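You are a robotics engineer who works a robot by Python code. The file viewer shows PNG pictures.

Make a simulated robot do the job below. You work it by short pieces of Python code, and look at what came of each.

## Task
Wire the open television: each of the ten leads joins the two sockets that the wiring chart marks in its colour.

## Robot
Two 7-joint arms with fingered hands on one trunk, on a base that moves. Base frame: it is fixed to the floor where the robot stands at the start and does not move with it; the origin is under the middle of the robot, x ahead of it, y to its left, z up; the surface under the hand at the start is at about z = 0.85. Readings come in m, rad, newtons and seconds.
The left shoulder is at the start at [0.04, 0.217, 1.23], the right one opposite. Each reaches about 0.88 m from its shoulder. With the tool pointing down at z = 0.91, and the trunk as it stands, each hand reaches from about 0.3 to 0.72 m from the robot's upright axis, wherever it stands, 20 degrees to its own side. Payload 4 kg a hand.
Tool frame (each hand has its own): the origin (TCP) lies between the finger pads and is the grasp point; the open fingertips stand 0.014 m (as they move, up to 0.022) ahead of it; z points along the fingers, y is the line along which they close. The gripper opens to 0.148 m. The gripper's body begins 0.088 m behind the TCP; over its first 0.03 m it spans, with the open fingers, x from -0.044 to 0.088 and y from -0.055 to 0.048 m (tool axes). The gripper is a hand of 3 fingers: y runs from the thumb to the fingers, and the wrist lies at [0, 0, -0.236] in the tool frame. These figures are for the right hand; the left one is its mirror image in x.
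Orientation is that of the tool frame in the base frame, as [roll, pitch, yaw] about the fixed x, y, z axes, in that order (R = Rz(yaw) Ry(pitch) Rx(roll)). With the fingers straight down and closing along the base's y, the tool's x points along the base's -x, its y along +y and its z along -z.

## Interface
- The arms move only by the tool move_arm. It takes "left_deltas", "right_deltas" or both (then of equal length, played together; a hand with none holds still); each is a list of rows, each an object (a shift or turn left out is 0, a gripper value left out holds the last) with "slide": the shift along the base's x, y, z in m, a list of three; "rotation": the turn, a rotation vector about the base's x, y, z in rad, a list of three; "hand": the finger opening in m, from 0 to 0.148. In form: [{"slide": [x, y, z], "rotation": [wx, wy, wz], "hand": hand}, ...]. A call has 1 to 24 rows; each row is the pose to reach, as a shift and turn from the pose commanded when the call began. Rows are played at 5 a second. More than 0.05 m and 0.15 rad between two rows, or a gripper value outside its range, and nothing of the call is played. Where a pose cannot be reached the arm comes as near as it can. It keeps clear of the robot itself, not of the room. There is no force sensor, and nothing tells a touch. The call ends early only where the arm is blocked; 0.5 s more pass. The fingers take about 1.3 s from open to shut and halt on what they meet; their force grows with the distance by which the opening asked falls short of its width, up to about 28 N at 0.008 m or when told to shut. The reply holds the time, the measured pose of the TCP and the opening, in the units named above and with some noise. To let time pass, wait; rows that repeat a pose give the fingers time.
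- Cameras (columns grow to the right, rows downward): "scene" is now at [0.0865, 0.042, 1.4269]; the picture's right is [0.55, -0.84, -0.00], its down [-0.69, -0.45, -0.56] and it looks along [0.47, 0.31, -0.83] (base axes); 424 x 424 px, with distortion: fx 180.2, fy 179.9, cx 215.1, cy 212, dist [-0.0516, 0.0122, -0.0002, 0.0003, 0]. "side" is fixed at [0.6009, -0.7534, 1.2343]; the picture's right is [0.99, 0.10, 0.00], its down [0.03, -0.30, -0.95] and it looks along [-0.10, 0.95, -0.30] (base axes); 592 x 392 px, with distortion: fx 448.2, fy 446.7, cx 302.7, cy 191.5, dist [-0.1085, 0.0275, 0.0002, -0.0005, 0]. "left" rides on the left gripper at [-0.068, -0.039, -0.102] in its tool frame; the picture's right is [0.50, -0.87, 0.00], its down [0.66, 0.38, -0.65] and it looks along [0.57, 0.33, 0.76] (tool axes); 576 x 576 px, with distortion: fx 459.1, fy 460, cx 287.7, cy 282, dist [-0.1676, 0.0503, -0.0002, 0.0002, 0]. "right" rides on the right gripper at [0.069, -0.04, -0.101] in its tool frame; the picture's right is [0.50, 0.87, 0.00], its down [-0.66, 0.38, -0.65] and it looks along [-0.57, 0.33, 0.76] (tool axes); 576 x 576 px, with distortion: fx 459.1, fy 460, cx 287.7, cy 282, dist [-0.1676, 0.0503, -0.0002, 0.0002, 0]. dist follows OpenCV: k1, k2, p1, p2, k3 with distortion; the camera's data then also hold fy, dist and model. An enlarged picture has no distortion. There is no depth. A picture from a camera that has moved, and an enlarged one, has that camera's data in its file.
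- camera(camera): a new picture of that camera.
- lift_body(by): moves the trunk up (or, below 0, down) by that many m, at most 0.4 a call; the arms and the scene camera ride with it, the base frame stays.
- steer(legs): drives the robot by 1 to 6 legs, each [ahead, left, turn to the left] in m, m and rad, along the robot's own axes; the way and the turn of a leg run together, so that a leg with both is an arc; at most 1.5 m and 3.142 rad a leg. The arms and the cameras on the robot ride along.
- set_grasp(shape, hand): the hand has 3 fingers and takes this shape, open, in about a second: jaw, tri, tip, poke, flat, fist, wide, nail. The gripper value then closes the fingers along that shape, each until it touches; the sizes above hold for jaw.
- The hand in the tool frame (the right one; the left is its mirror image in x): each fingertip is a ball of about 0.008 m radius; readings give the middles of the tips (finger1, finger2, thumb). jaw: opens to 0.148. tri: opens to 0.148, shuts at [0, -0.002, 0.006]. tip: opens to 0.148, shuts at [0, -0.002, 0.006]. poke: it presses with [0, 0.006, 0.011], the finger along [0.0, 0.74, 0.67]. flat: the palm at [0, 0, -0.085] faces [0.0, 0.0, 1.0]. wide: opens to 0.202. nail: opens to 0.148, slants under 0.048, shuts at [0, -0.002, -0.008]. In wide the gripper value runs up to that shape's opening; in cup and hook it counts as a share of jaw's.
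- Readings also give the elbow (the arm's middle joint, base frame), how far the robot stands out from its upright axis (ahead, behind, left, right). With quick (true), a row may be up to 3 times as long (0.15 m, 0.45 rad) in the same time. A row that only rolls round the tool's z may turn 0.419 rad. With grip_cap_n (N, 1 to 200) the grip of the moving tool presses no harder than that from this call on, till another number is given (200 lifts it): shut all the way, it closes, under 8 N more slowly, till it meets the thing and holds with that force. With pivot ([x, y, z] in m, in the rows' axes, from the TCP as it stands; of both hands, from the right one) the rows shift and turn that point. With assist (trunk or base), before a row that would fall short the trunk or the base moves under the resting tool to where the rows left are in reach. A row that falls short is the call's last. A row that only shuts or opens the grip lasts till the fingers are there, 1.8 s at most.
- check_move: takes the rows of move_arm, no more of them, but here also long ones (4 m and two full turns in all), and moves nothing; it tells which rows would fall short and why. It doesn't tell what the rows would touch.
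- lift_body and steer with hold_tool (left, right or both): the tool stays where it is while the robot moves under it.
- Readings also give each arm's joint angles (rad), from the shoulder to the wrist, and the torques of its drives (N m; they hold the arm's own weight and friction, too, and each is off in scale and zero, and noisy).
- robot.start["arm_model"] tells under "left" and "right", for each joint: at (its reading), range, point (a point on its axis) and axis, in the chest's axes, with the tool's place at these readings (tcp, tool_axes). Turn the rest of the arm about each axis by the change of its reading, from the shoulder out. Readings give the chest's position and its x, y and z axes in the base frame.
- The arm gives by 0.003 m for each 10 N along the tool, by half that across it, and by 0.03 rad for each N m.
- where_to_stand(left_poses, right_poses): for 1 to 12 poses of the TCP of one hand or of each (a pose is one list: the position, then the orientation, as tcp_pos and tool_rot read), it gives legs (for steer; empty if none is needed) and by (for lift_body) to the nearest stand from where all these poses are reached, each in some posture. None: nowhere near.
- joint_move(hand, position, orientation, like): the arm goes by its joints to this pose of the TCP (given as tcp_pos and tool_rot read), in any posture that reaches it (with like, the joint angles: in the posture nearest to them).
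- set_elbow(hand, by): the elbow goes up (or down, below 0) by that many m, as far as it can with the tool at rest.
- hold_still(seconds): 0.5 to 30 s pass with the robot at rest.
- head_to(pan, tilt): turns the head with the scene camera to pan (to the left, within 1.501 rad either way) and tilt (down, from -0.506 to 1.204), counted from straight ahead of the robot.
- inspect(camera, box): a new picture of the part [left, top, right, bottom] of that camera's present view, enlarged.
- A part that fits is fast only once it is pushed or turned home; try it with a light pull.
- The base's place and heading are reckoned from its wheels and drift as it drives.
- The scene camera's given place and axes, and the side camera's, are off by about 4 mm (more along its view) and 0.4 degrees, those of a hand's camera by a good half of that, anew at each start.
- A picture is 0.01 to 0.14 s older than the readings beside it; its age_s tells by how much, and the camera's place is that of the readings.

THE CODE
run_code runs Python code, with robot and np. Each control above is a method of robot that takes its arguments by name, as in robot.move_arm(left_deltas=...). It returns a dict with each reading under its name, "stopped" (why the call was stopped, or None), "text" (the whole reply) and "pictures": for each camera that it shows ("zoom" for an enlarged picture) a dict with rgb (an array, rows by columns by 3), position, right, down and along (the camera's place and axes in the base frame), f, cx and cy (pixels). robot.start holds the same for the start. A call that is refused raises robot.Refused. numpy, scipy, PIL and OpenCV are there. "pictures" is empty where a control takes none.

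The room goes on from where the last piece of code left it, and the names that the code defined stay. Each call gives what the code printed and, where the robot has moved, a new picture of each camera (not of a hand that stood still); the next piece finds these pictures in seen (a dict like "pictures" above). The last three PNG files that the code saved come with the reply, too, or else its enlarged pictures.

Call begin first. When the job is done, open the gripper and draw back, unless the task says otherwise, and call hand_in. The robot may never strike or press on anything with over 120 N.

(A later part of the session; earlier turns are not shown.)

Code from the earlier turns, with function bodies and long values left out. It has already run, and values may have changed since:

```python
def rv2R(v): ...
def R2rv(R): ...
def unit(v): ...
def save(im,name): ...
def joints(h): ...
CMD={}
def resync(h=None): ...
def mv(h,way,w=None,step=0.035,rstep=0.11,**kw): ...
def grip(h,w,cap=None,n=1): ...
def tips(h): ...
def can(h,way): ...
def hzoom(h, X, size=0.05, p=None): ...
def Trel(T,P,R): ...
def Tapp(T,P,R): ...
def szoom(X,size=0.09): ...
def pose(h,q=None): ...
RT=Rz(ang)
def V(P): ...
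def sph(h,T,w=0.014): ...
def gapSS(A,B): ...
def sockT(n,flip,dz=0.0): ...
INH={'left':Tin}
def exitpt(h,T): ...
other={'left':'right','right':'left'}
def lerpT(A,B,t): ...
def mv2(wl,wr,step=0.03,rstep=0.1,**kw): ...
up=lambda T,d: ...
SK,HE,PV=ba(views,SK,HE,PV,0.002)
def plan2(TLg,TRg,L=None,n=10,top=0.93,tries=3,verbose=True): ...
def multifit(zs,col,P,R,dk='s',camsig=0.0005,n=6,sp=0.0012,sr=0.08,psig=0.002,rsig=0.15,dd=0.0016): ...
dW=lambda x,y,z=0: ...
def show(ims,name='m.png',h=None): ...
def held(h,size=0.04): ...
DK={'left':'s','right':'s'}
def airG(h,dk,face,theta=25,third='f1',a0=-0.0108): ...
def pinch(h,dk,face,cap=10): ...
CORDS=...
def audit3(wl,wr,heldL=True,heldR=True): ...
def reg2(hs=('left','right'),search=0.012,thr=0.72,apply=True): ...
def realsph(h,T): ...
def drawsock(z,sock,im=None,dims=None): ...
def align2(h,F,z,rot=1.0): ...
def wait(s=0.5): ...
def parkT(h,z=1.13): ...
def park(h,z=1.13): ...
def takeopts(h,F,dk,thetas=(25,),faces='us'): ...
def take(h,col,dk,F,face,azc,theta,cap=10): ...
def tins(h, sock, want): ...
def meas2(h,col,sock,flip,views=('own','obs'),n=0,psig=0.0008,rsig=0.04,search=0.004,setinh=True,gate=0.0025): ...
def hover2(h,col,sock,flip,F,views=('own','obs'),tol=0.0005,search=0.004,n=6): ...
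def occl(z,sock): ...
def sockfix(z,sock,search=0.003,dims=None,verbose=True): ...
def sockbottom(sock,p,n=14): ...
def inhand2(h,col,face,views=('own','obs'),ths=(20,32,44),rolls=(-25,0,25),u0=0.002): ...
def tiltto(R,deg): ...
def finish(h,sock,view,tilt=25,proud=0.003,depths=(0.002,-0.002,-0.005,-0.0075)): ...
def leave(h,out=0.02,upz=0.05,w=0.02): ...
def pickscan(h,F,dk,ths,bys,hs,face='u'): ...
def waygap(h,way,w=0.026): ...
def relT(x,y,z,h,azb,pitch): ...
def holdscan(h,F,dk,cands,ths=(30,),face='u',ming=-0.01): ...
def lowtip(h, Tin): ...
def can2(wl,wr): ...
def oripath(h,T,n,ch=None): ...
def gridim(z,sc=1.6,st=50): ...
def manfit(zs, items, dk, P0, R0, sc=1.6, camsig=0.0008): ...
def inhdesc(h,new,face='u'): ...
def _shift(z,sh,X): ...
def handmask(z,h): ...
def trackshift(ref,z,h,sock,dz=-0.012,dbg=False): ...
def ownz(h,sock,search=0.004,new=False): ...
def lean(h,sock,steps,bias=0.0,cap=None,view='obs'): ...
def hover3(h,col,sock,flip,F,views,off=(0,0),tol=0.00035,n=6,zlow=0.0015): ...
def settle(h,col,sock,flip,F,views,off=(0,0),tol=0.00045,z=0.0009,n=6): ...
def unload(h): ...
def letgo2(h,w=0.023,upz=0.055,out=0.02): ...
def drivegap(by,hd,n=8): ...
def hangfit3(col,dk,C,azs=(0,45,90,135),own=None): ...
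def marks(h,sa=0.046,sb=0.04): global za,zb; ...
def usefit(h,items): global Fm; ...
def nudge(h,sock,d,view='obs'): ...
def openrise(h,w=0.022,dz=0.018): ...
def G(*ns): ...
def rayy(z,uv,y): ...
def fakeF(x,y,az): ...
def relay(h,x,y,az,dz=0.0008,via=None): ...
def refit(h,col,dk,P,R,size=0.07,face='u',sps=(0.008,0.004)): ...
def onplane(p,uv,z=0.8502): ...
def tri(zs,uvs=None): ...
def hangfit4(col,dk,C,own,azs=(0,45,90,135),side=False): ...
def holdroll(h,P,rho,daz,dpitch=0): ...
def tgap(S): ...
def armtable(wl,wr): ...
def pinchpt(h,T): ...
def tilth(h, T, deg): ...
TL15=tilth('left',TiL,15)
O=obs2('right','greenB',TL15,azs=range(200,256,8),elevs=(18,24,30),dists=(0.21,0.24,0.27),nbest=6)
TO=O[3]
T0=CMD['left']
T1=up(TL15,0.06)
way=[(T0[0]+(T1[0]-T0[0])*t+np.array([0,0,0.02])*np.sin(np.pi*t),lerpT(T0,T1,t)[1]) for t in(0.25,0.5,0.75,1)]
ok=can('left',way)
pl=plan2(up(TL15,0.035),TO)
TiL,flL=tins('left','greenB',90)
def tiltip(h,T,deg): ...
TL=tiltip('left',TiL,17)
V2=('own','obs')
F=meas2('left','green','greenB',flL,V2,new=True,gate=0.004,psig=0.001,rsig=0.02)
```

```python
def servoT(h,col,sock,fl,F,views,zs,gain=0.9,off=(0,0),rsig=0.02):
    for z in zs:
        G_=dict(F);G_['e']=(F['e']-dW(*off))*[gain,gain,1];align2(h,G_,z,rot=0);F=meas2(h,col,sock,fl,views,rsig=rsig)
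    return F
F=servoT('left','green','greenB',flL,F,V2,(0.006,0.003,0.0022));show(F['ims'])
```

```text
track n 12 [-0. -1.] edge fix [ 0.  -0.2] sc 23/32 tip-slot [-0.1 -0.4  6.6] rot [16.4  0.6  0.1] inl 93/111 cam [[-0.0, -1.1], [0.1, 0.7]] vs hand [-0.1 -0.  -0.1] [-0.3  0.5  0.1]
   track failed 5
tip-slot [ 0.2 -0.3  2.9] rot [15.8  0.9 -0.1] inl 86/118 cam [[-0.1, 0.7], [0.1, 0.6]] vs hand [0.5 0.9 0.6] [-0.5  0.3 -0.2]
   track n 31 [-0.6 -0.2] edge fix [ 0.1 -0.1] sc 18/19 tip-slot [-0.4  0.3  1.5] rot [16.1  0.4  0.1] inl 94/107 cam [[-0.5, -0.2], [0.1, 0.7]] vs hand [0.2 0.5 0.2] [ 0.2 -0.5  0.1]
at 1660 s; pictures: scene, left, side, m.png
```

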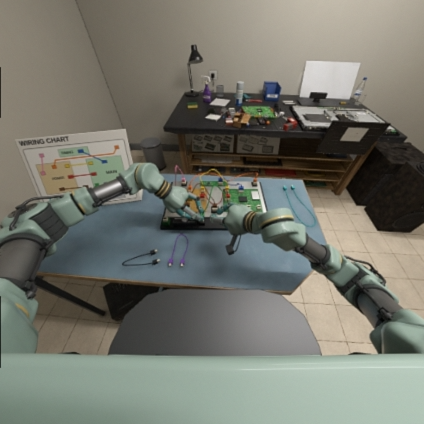

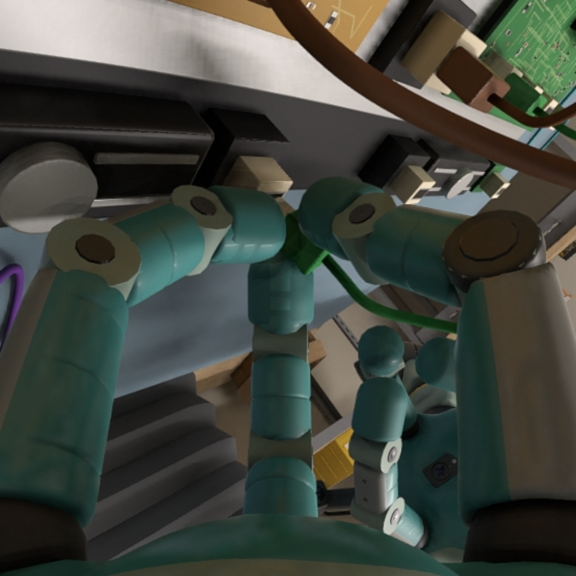

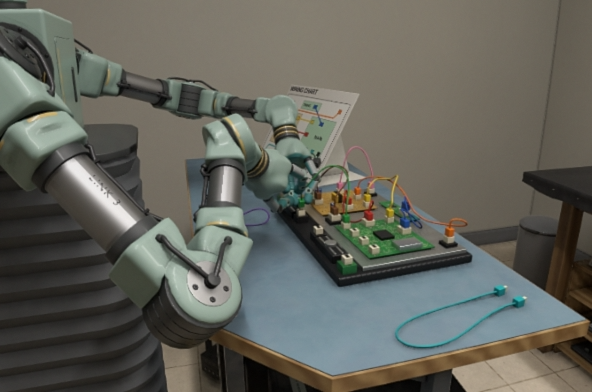

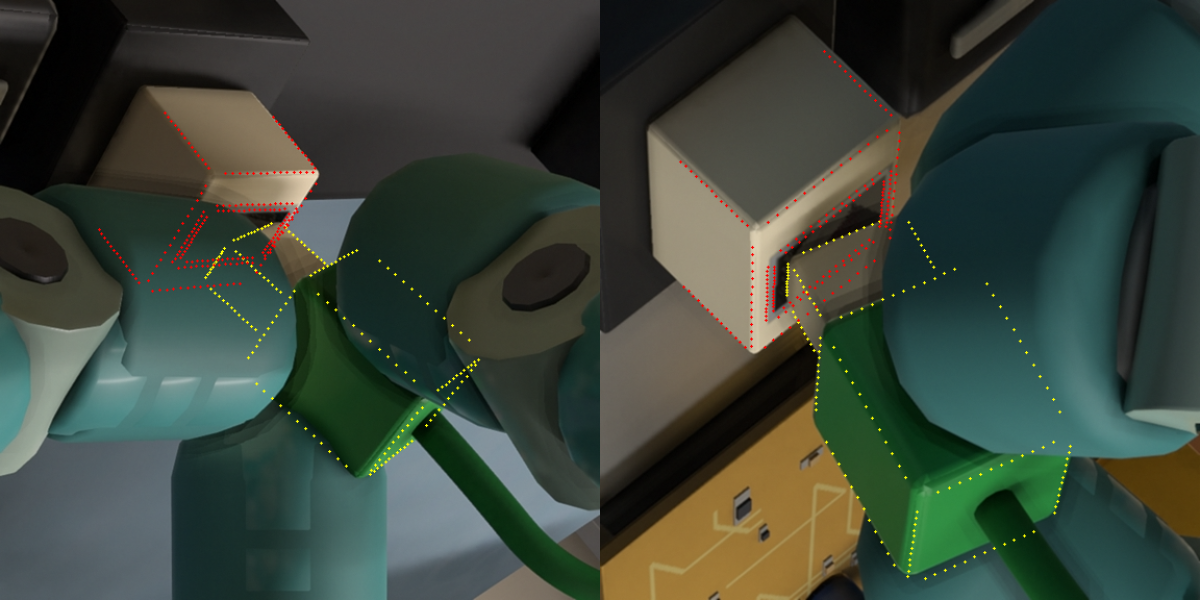

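```python
resync('left');ims=[nudge('left','greenB',(0.0003,-0.0001,-0.0016)),nudge('left','greenB',(0,0,-0.0015))]
F=meas2('left','green','greenB',flL,V2,rsig=0.06);show(ims[-1:]+F['ims'])
```

```text
tool above seat 10.1 true lag -0.4 lat [ 0.8 -0.2]
tool above seat 8.4 true lag -0.6 lat [0.6 0.1]
   track n 13 [-0.2 -0.5] edge fix [ 0.5 -0.1] sc 16/19 tip-slot [-1.  -0.2 -1.8] rot [13.1 -0.9  1.5] inl 86/114 cam [[0.0, -0.5], [0.1, 0.7]] vs hand [-0.7 -1.  -0.2] [-2.9 -1.3  1.1]
at 1663 s; pictures: scene, left, side, m.png
```

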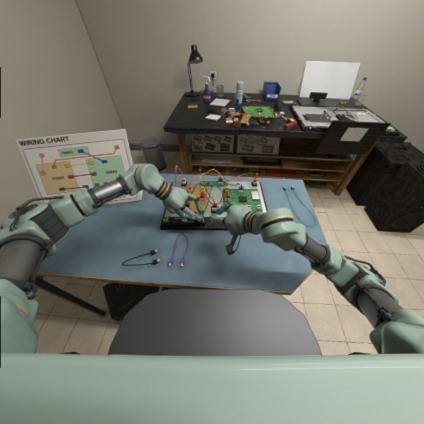

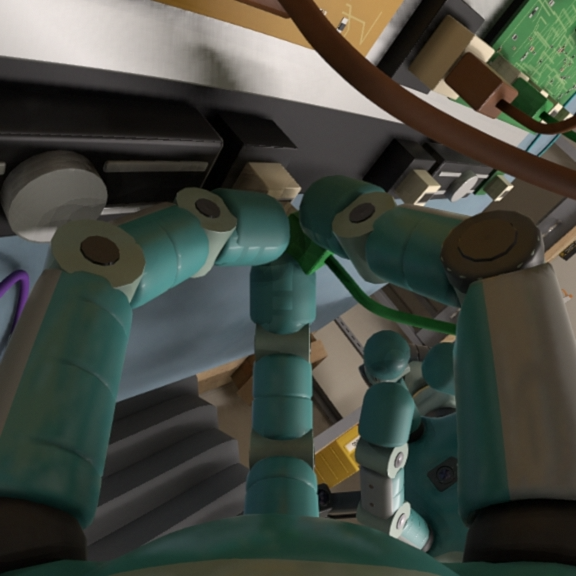

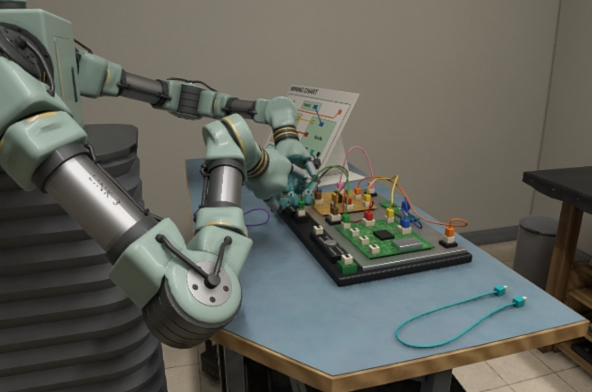

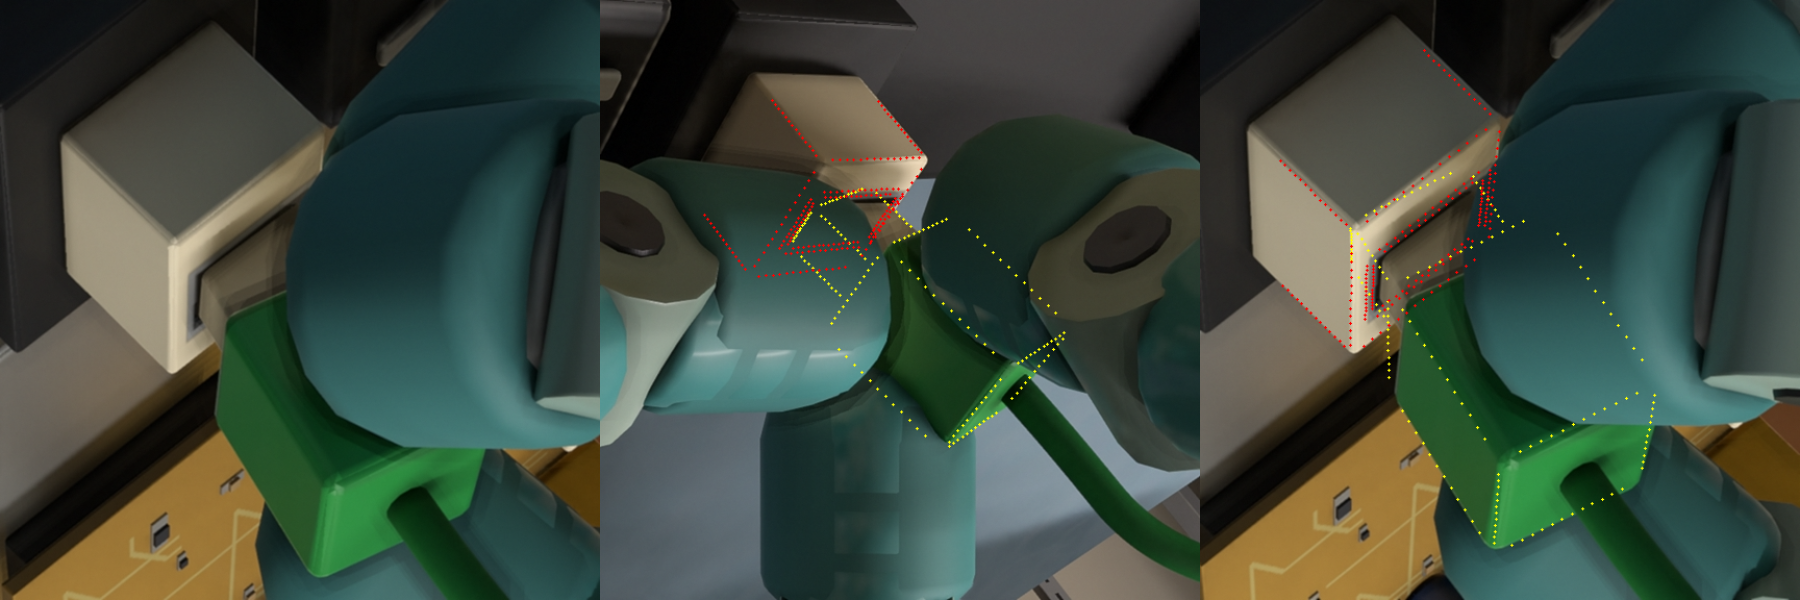

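```python
ims=[nudge('left','greenB',(0,0.001,-0.0012)),nudge('left','greenB',(0,0.0015,-0.0006)),nudge('left','greenB',(0,0.0015,-0.0004))]
F=meas2('left','green','greenB',flL,V2,rsig=0.2,n=2);show(ims+F['ims'][1:]);print(tips('left').ravel()*1000)
```

```text
tool above seat 7.8 true lag 0.6 lat [0.7 0.6]
tool above seat 6.8 true lag 0.2 lat [0.  0.6]
tool above seat 6.5 true lag 0.3 lat [ 0.7 -0.9]
   track n 12 [-0.5  0.7] edge fix [0.2 0.1] sc 13/19 tip-slot [ 0.9  3.7 -2.2] rot [13.  -0.  -5.2] inl 60/85 cam [[-0.4, 0.8], [0.2, 0.7]] vs hand [1.2 0.5 0.8] [ 0.2  1.6 -6.5]
[ -3.1   2.3   1.   11.    6.3   3.7  -0.7 -14.    5.1]
at 1666 s; pictures: scene, side, m.png
```

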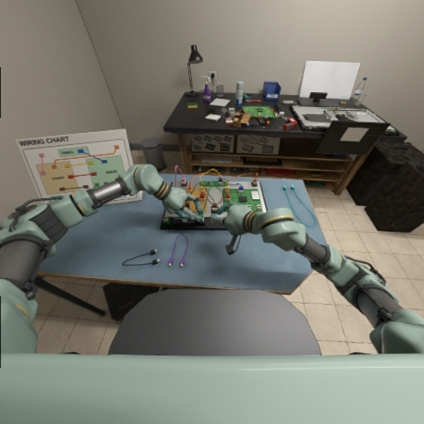

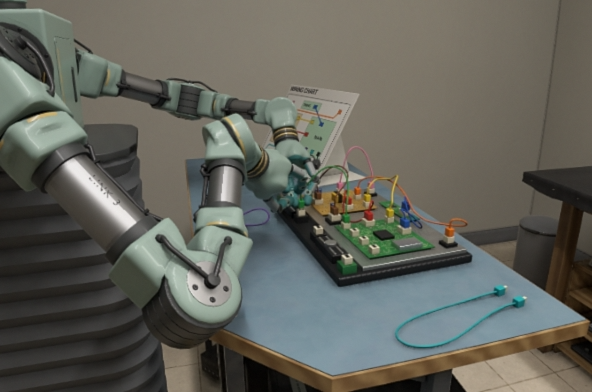

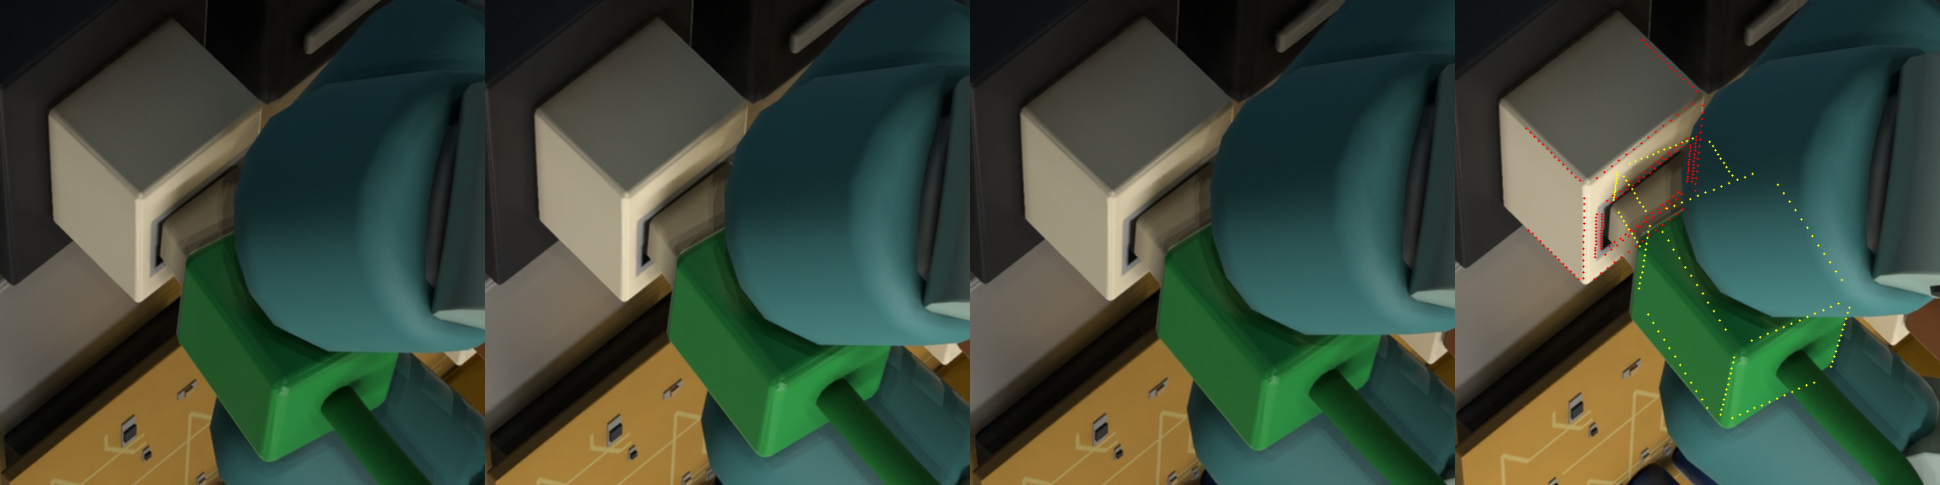

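```python
def inslot(h,col,sock,fl,views,depths=(0.0025,),tilts=(-4,2,8),ax=(1,0,0),setinh=True):
    dk=DK[h];X=SK[sock];zs=[]
    for v in views:
        z=szoom(X+[0,0,0.008],0.04) if v=='side' else hzoom(h if v=='own' else other[h],X+[0,0,0.008],0.045)
        raw=dict(z);z=sockfix(z,sock,0.003,verbose=False);zs.append(z)
    Ps,Rs=sockT(sock,fl);c=[]
    for d in depths:
        for t in tilts:
            R=rv2R(dW(*ax)*np.radians(t))@Rs;P=X-[0,0,d]-0.008*R[:,0]
            c.append(multifit(zs,col,P,R,dk,n=1,sp=0.0008,sr=0.04,psig=0.0015,rsig=0.1,camsig=0.0004))
    F=max(c,key=lambda f:f['inl']);tip=F['P']+0.008*F['R'][:,0]
    print([f['inl'] for f in c],'tip-slot',(RT.T@(tip-X)*1000).round(1),'rot',np.degrees(RT.T@R2rv(F['R']@Rs.T)).round(1),[(z['sh']*1000).round(1).tolist() for z in zs])
    new=Trel(pose(h),F['P'],F['R']);print('tips',lowtip(h,new).tolist(),'theta %.0f'%np.degrees(np.arccos(new[1][2,0])))
    if setinh:INH[h]=new
    F['ims']=[drawsock(z,sock,im) for z,im in zip(zs,F['ims'])];F['raw']=[z['rgb'] for z in zs];return F
F=inslot('left','green','greenB',flL,V2);show(F['ims']+F['raw'][1:])
```

```text
[64, 91, 90] tip-slot [-1.8 -0.7 -2.3] rot [4.4 2.5 2.1] [[-0.6, 0.5], [0.2, 0.7]]
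tips [[-3.2, 16.1, 2.1], [-8.4, 7.8, -9.0], [-8.1, 5.4, 14.3]] theta 46
at 1666 s; pictures: m.png
```

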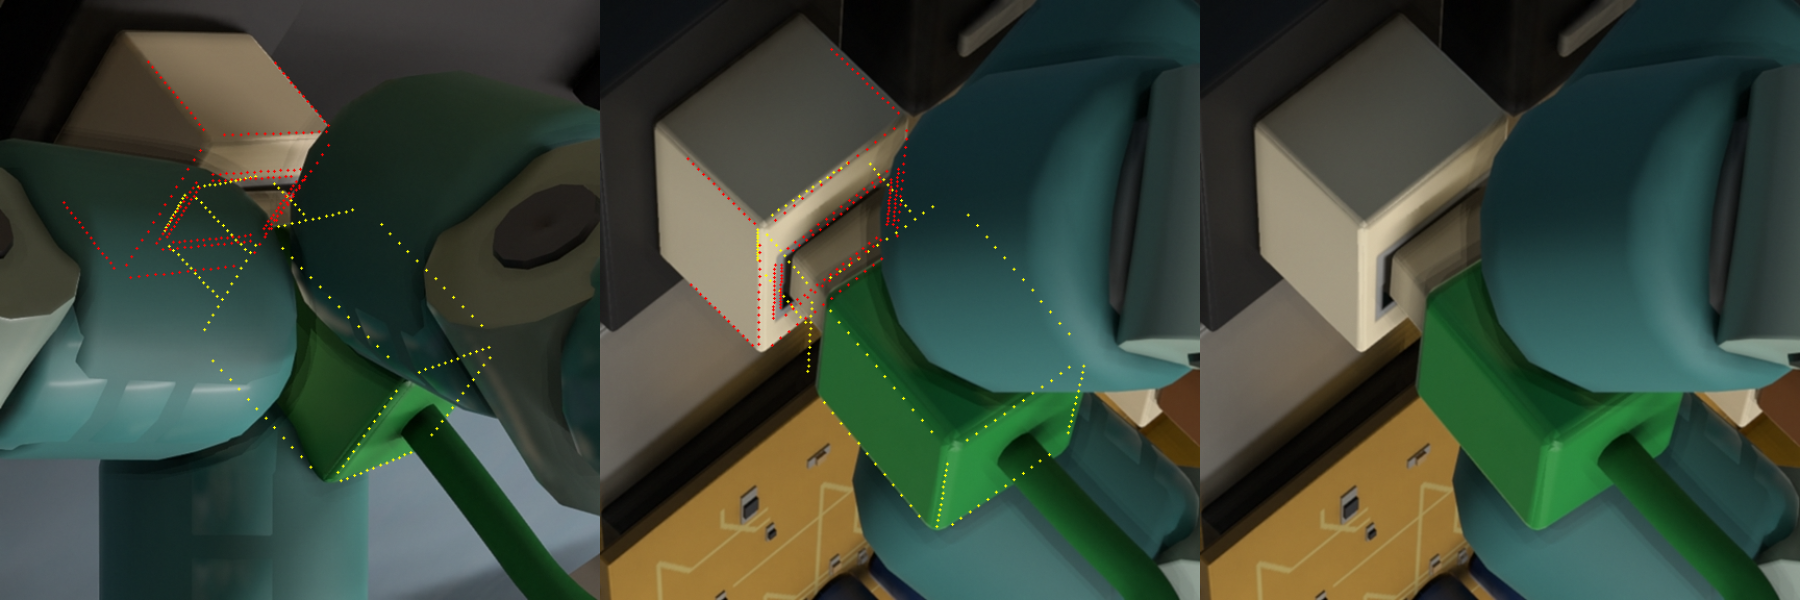

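```python
ims=[nudge('left','greenB',(0,0.0003,-0.0012)),nudge('left','greenB',(0,0,-0.001))]
print(tips('left').ravel()*1000)
F=inslot('left','green','greenB',flL,V2,depths=(0.0025,0.0035),tilts=(-4,3));show(ims+F['ims'])
```

```text
tool above seat 6.5 true lag 1.3 lat [ 0.5 -0.7]
tool above seat 6.2 true lag 2.0 lat [-1.  -0.4]
[ -4.2   0.8   0.8  10.8   4.5   3.8  -0.7 -14.    5.1]
[73, 68, 51, 78] tip-slot [-0.9 -0.6 -2.6] rot [2.5 1.8 3.2] [[-1.6, -2.7], [0.2, 0.6]]
tips [[-3.4, 16.6, 1.9], [-8.9, 7.5, -9.7], [-7.8, 5.3, 12.0]] theta 44
at 1668 s; pictures: scene, side, m.png
```

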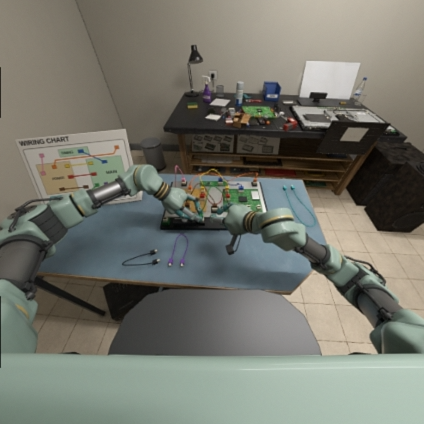

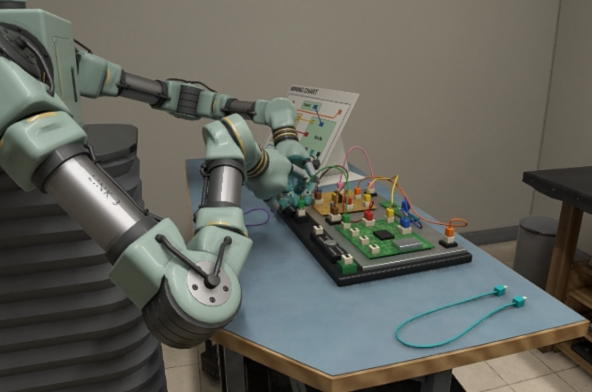

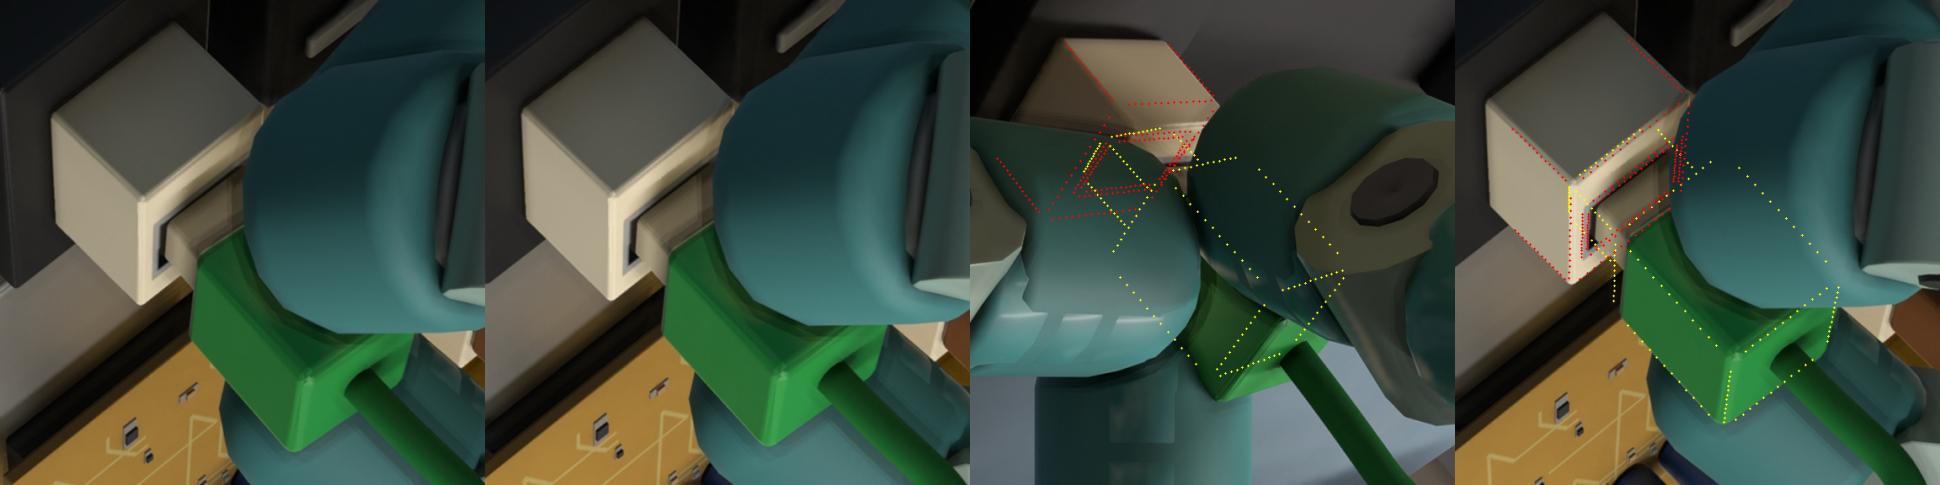

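```python
unload('left');grip('left',0.02,cap=3);wait(1.0);print(tips('left').ravel()*1000)
F=inslot('left','green','greenB',flL,V2,depths=(0.002,),tilts=(-8,0,8),setinh=False);show(F['ims']+F['raw'][1:])
```

```text
[-12.7   6.7   5.2  13.5   8.5   5.2   0.2 -17.5   5.9]
[66, 106, 112] tip-slot [-0.3 -0.  -2.1] rot [ 8.4 -2.9 -1. ] [[0.5, 0.5], [-0.9, 0.9]]
tips [[9.8, 19.5, -1.0], [-7.9, 5.6, -14.6], [-6.6, 3.8, 14.5]] theta 50
at 1672 s; pictures: scene, left, side, m.png
```

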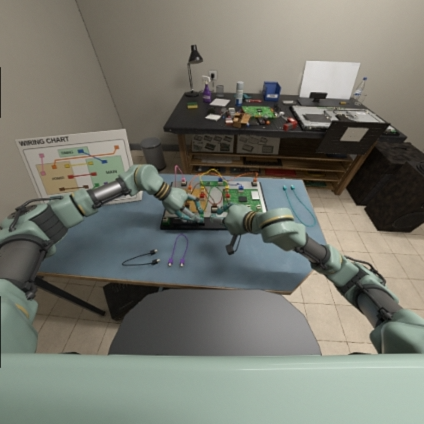

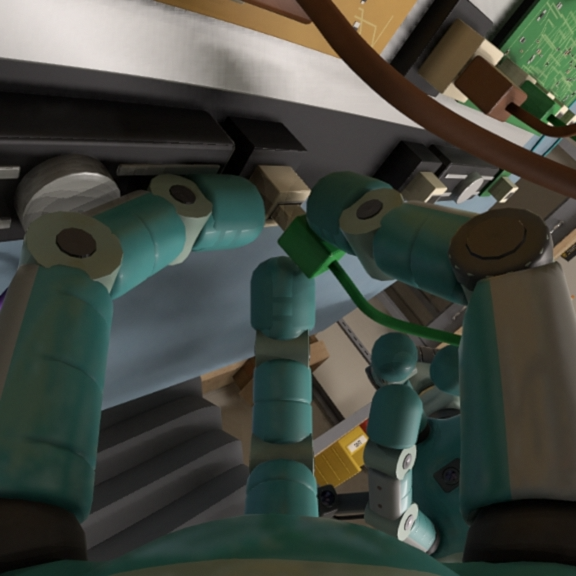

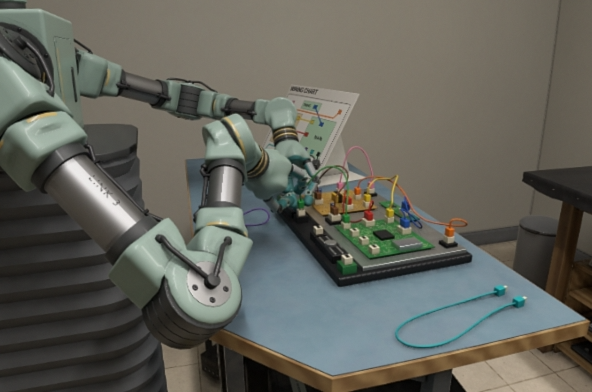

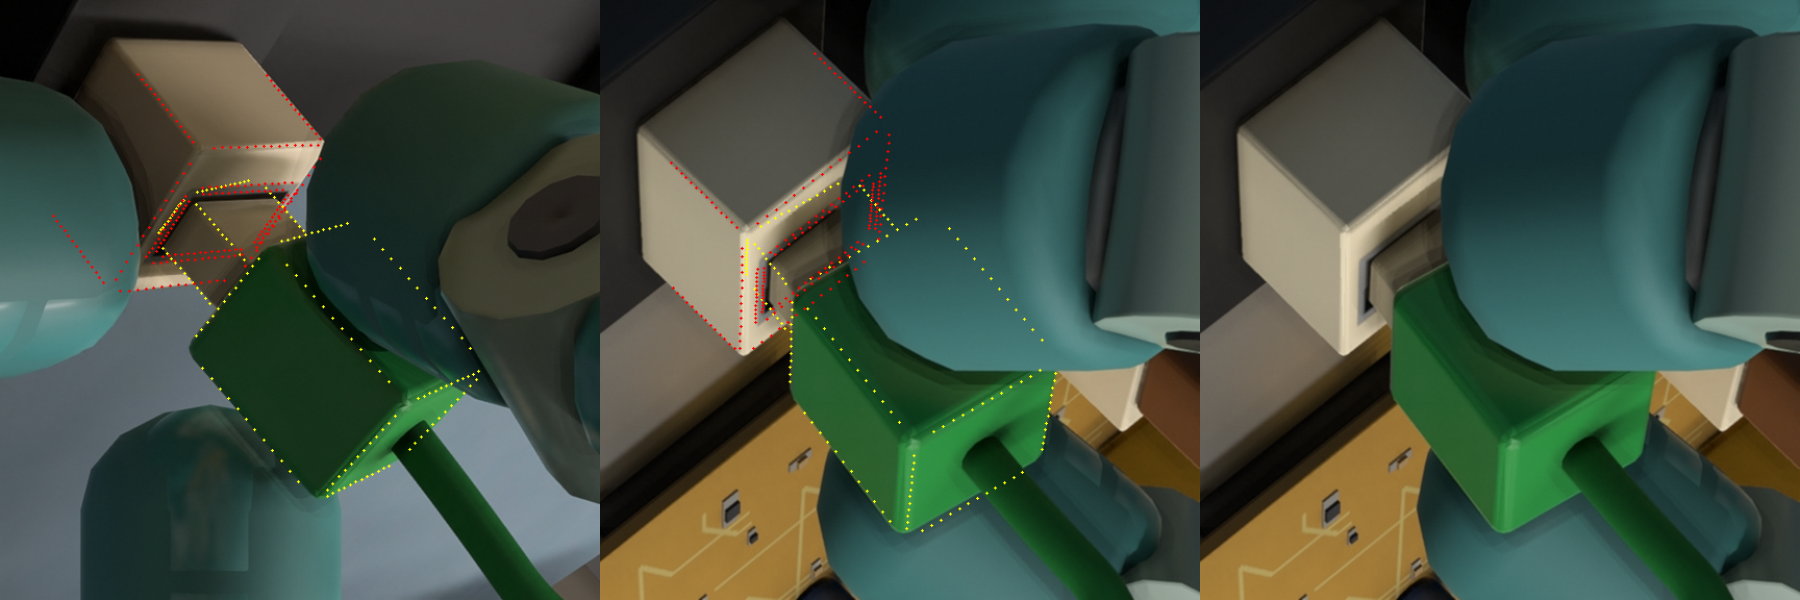

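```python
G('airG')
Gg=airG('left','s','u',30);Tg=Tapp((F['P'],F['R']),*Gg);print(V(Tg[0]),V(CMD['left'][0]),(RT.T@Tg[1][:,2]).round(2))
resync('left');T1=tilth('left',CMD['left'],10)
mv('left',[T1],step=0.003,rstep=0.04,verbose=False);grip('left',0.025,cap=3);wait(0.8)
mv('left',[Tg],step=0.003,rstep=0.04,verbose=False);wait(0.6)
F=inslot('left','green','greenB',flL,V2,depths=(0.002,),tilts=(0,8,14),setinh=False);show(F['ims']+F['raw'][1:])
```

```text
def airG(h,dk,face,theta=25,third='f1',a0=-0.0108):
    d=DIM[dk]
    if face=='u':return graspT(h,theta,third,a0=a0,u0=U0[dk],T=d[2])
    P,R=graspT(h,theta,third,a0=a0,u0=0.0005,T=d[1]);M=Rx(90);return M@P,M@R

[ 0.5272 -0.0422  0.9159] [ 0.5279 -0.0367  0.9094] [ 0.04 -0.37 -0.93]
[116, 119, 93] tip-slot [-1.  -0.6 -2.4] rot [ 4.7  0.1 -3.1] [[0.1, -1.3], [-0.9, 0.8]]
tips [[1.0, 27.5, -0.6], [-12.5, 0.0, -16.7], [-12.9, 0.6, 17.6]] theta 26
at 1677 s; pictures: scene, left, side, m.png
```

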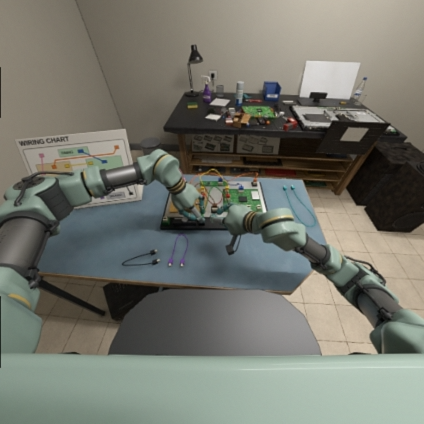

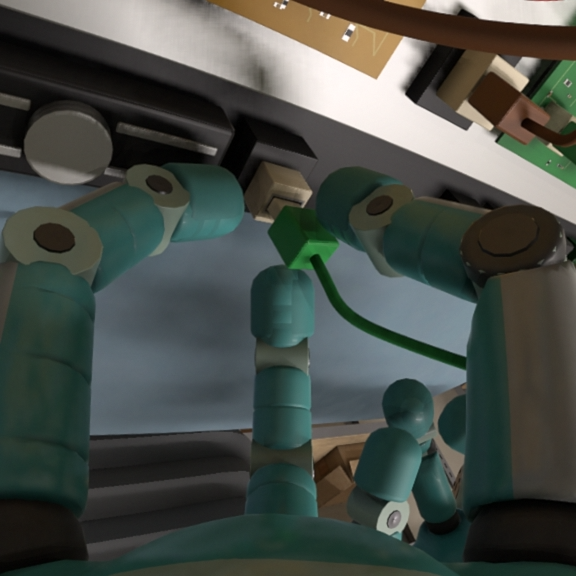

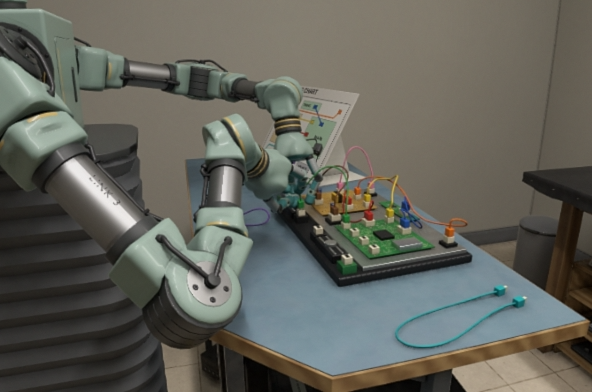

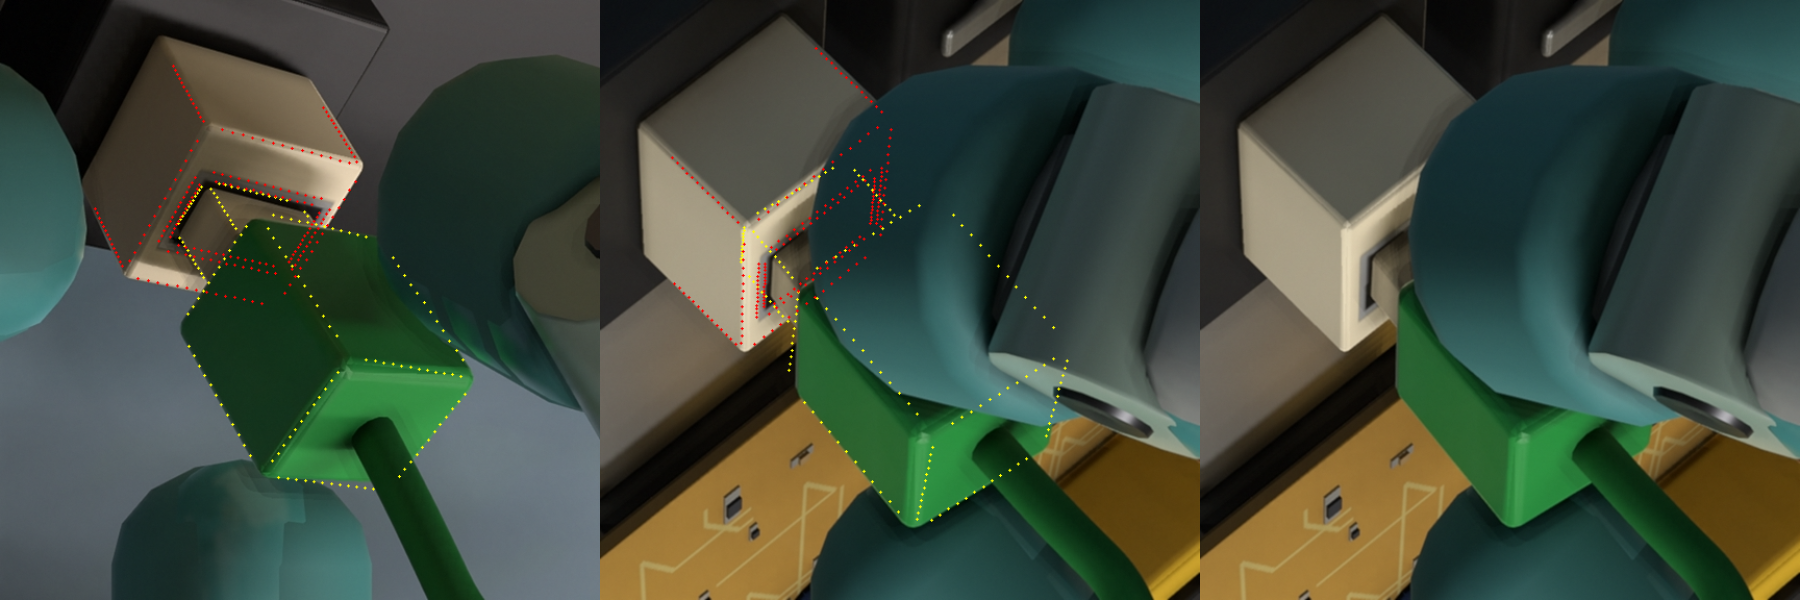

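```python
INH['left']=Trel(pose('left'),F['P'],F['R']);pinch('left','s','u',10);resync('left')
F=inslot('left','green','greenB',flL,V2,depths=(0.002,),tilts=(0,6));show(F['ims']+F['raw'][1:])
```

```text
[ -4.9   1.7   3.7  10.3   6.1   5.6   0.2 -14.2   5.3] 0.0115
[72, 70] tip-slot [ 0.   0.6 -1.5] rot [ 3.2  1.8 -3.7] [[0.5, -1.3], [-0.9, 0.9]]
tips [[-7.2, 13.4, -0.5], [-9.1, 2.1, -11.6], [-11.7, 2.0, 10.9]] theta 25
at 1681 s; pictures: scene, left, side, m.png
```

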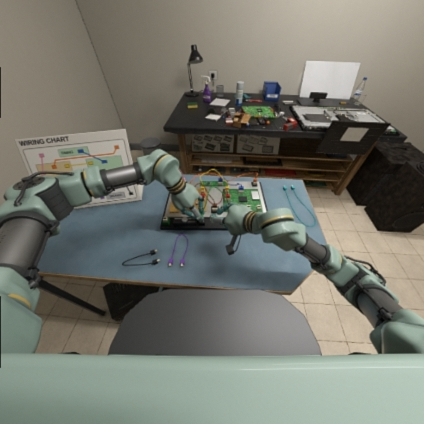

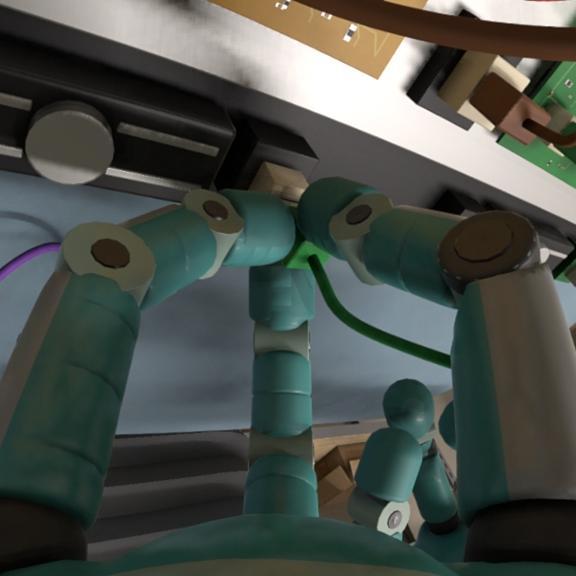

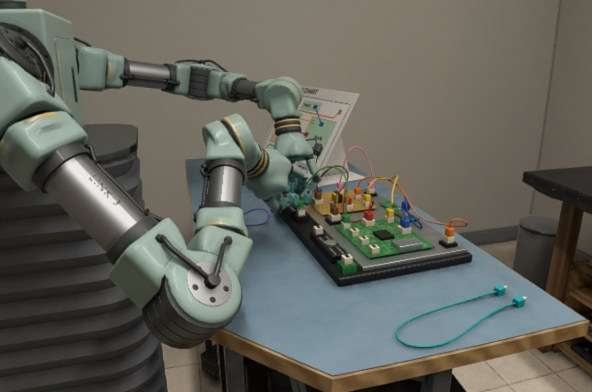

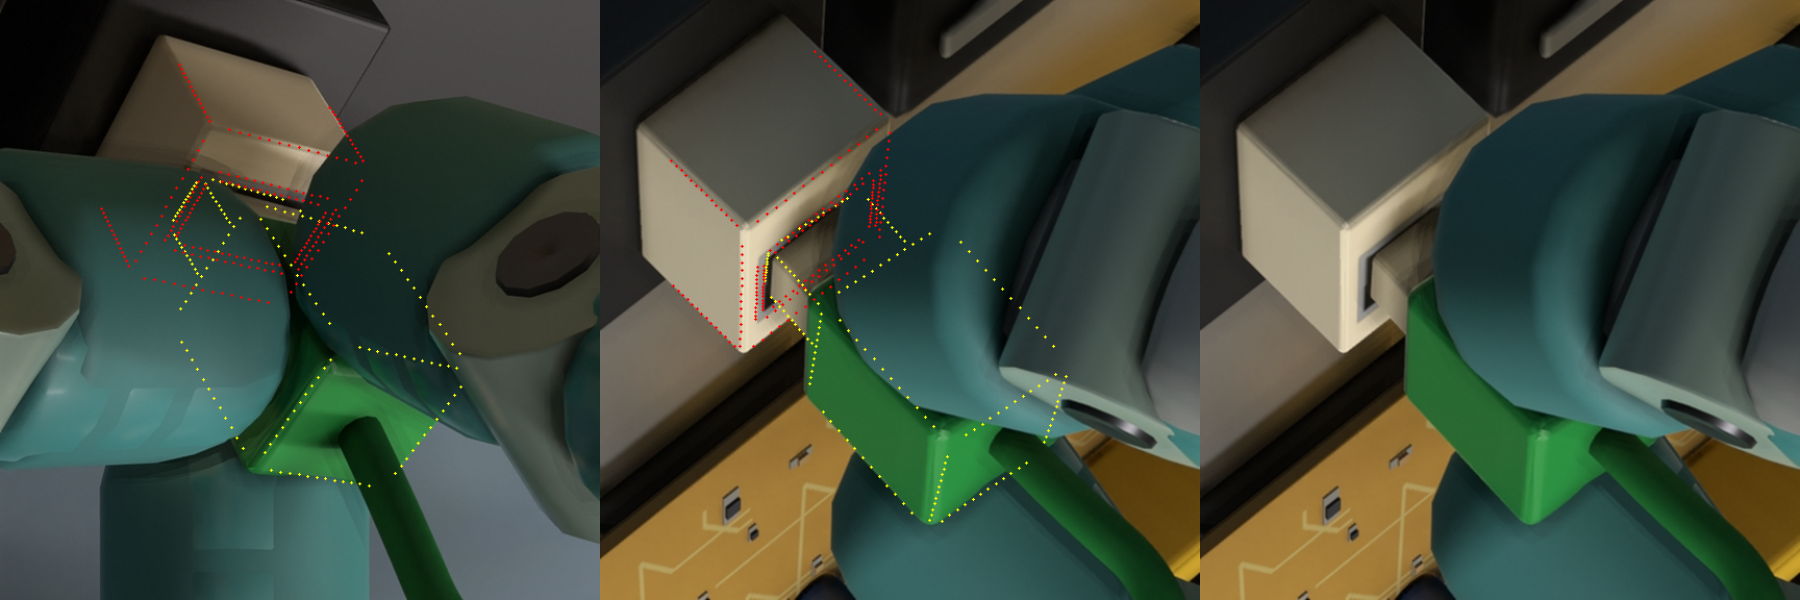

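```python
ims=[nudge('left','greenB',(0,0.0003,-0.0015))]+lean('left','greenB',(0.0015,0.0015,0.0015,0.0015));show(ims)
```

```text
tool above seat 6.4 true lag 0.8 lat [-0.1 -0.3]
tool above seat 6.0 true lag 1.9 lat [ 0.1 -0.1] [-4.2  2.   3.1]
tool above seat 5.5 true lag 2.9 lat [1.3 0.5] [-3.9  2.   2.4]
tool above seat 3.8 true lag 2.7 lat [ 0.5 -0.6] [-4.2  0.6  1.9]
tool above seat 4.2 true lag 4.6 lat [-0.6 -0.2] [-5.4  0.8  3.6]
at 1686 s; pictures: scene, left, side, m.png
```

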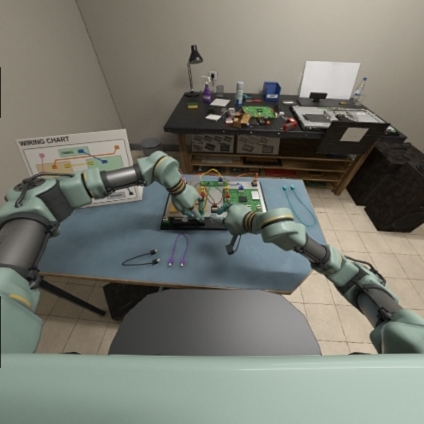

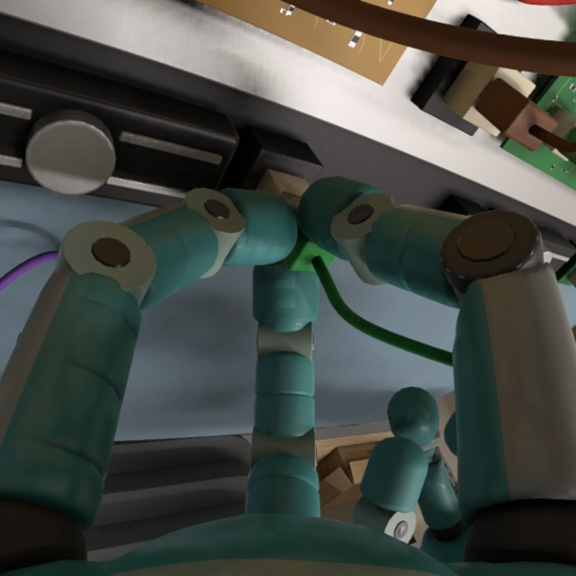

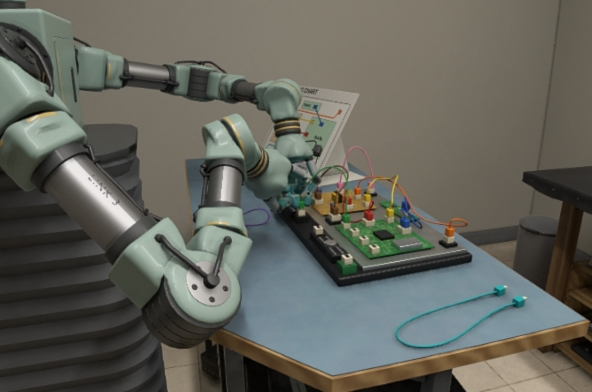

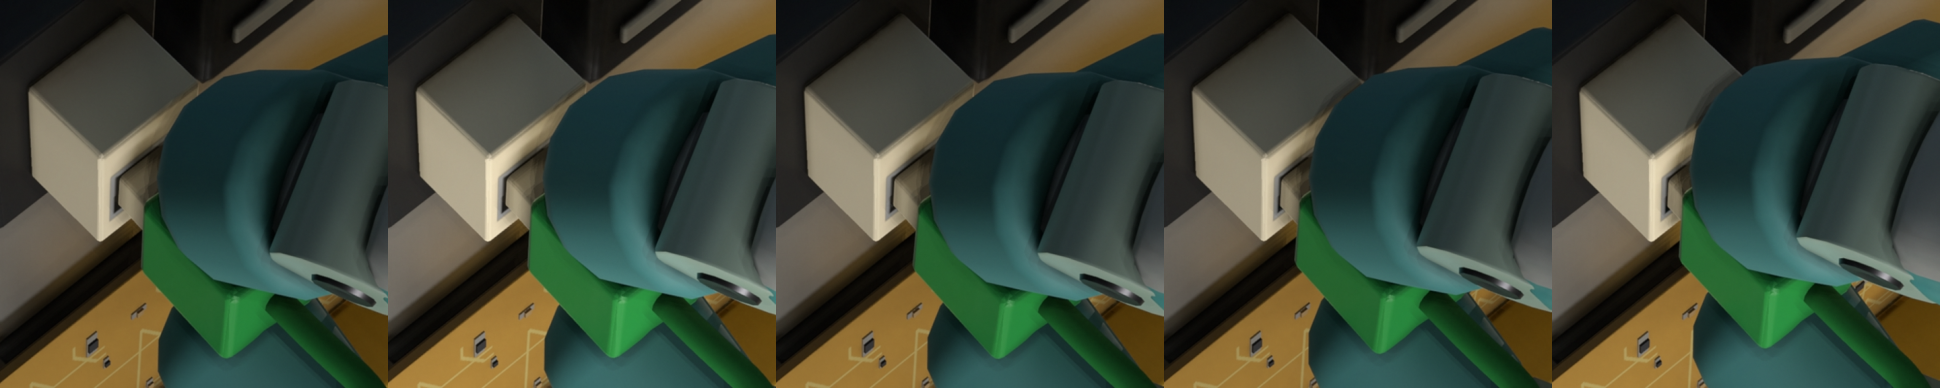

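```python
ims=lean('left','greenB',(0.0013,0.0013,0.0013));show(ims)
```

```text
tool above seat 3.7 true lag 5.4 lat [-0.3 -0.3] [-4.6  0.8  1.7]
left at [0.4963 0.1836 0.913 ] err mm [-0.2 -0.4  6.7] deg [-0.3 -0.4  0.1] w 0.0127
tool above seat 2.2 true lag 5.2 lat [0.8 0.3] [-4.5  1.5  2.9]
tool above seat -0.5 true lag 3.8 lat [-0.7  0.7] [-4.5  1.5  2.9]
at 1689 s; pictures: scene, left, side, m.png
```

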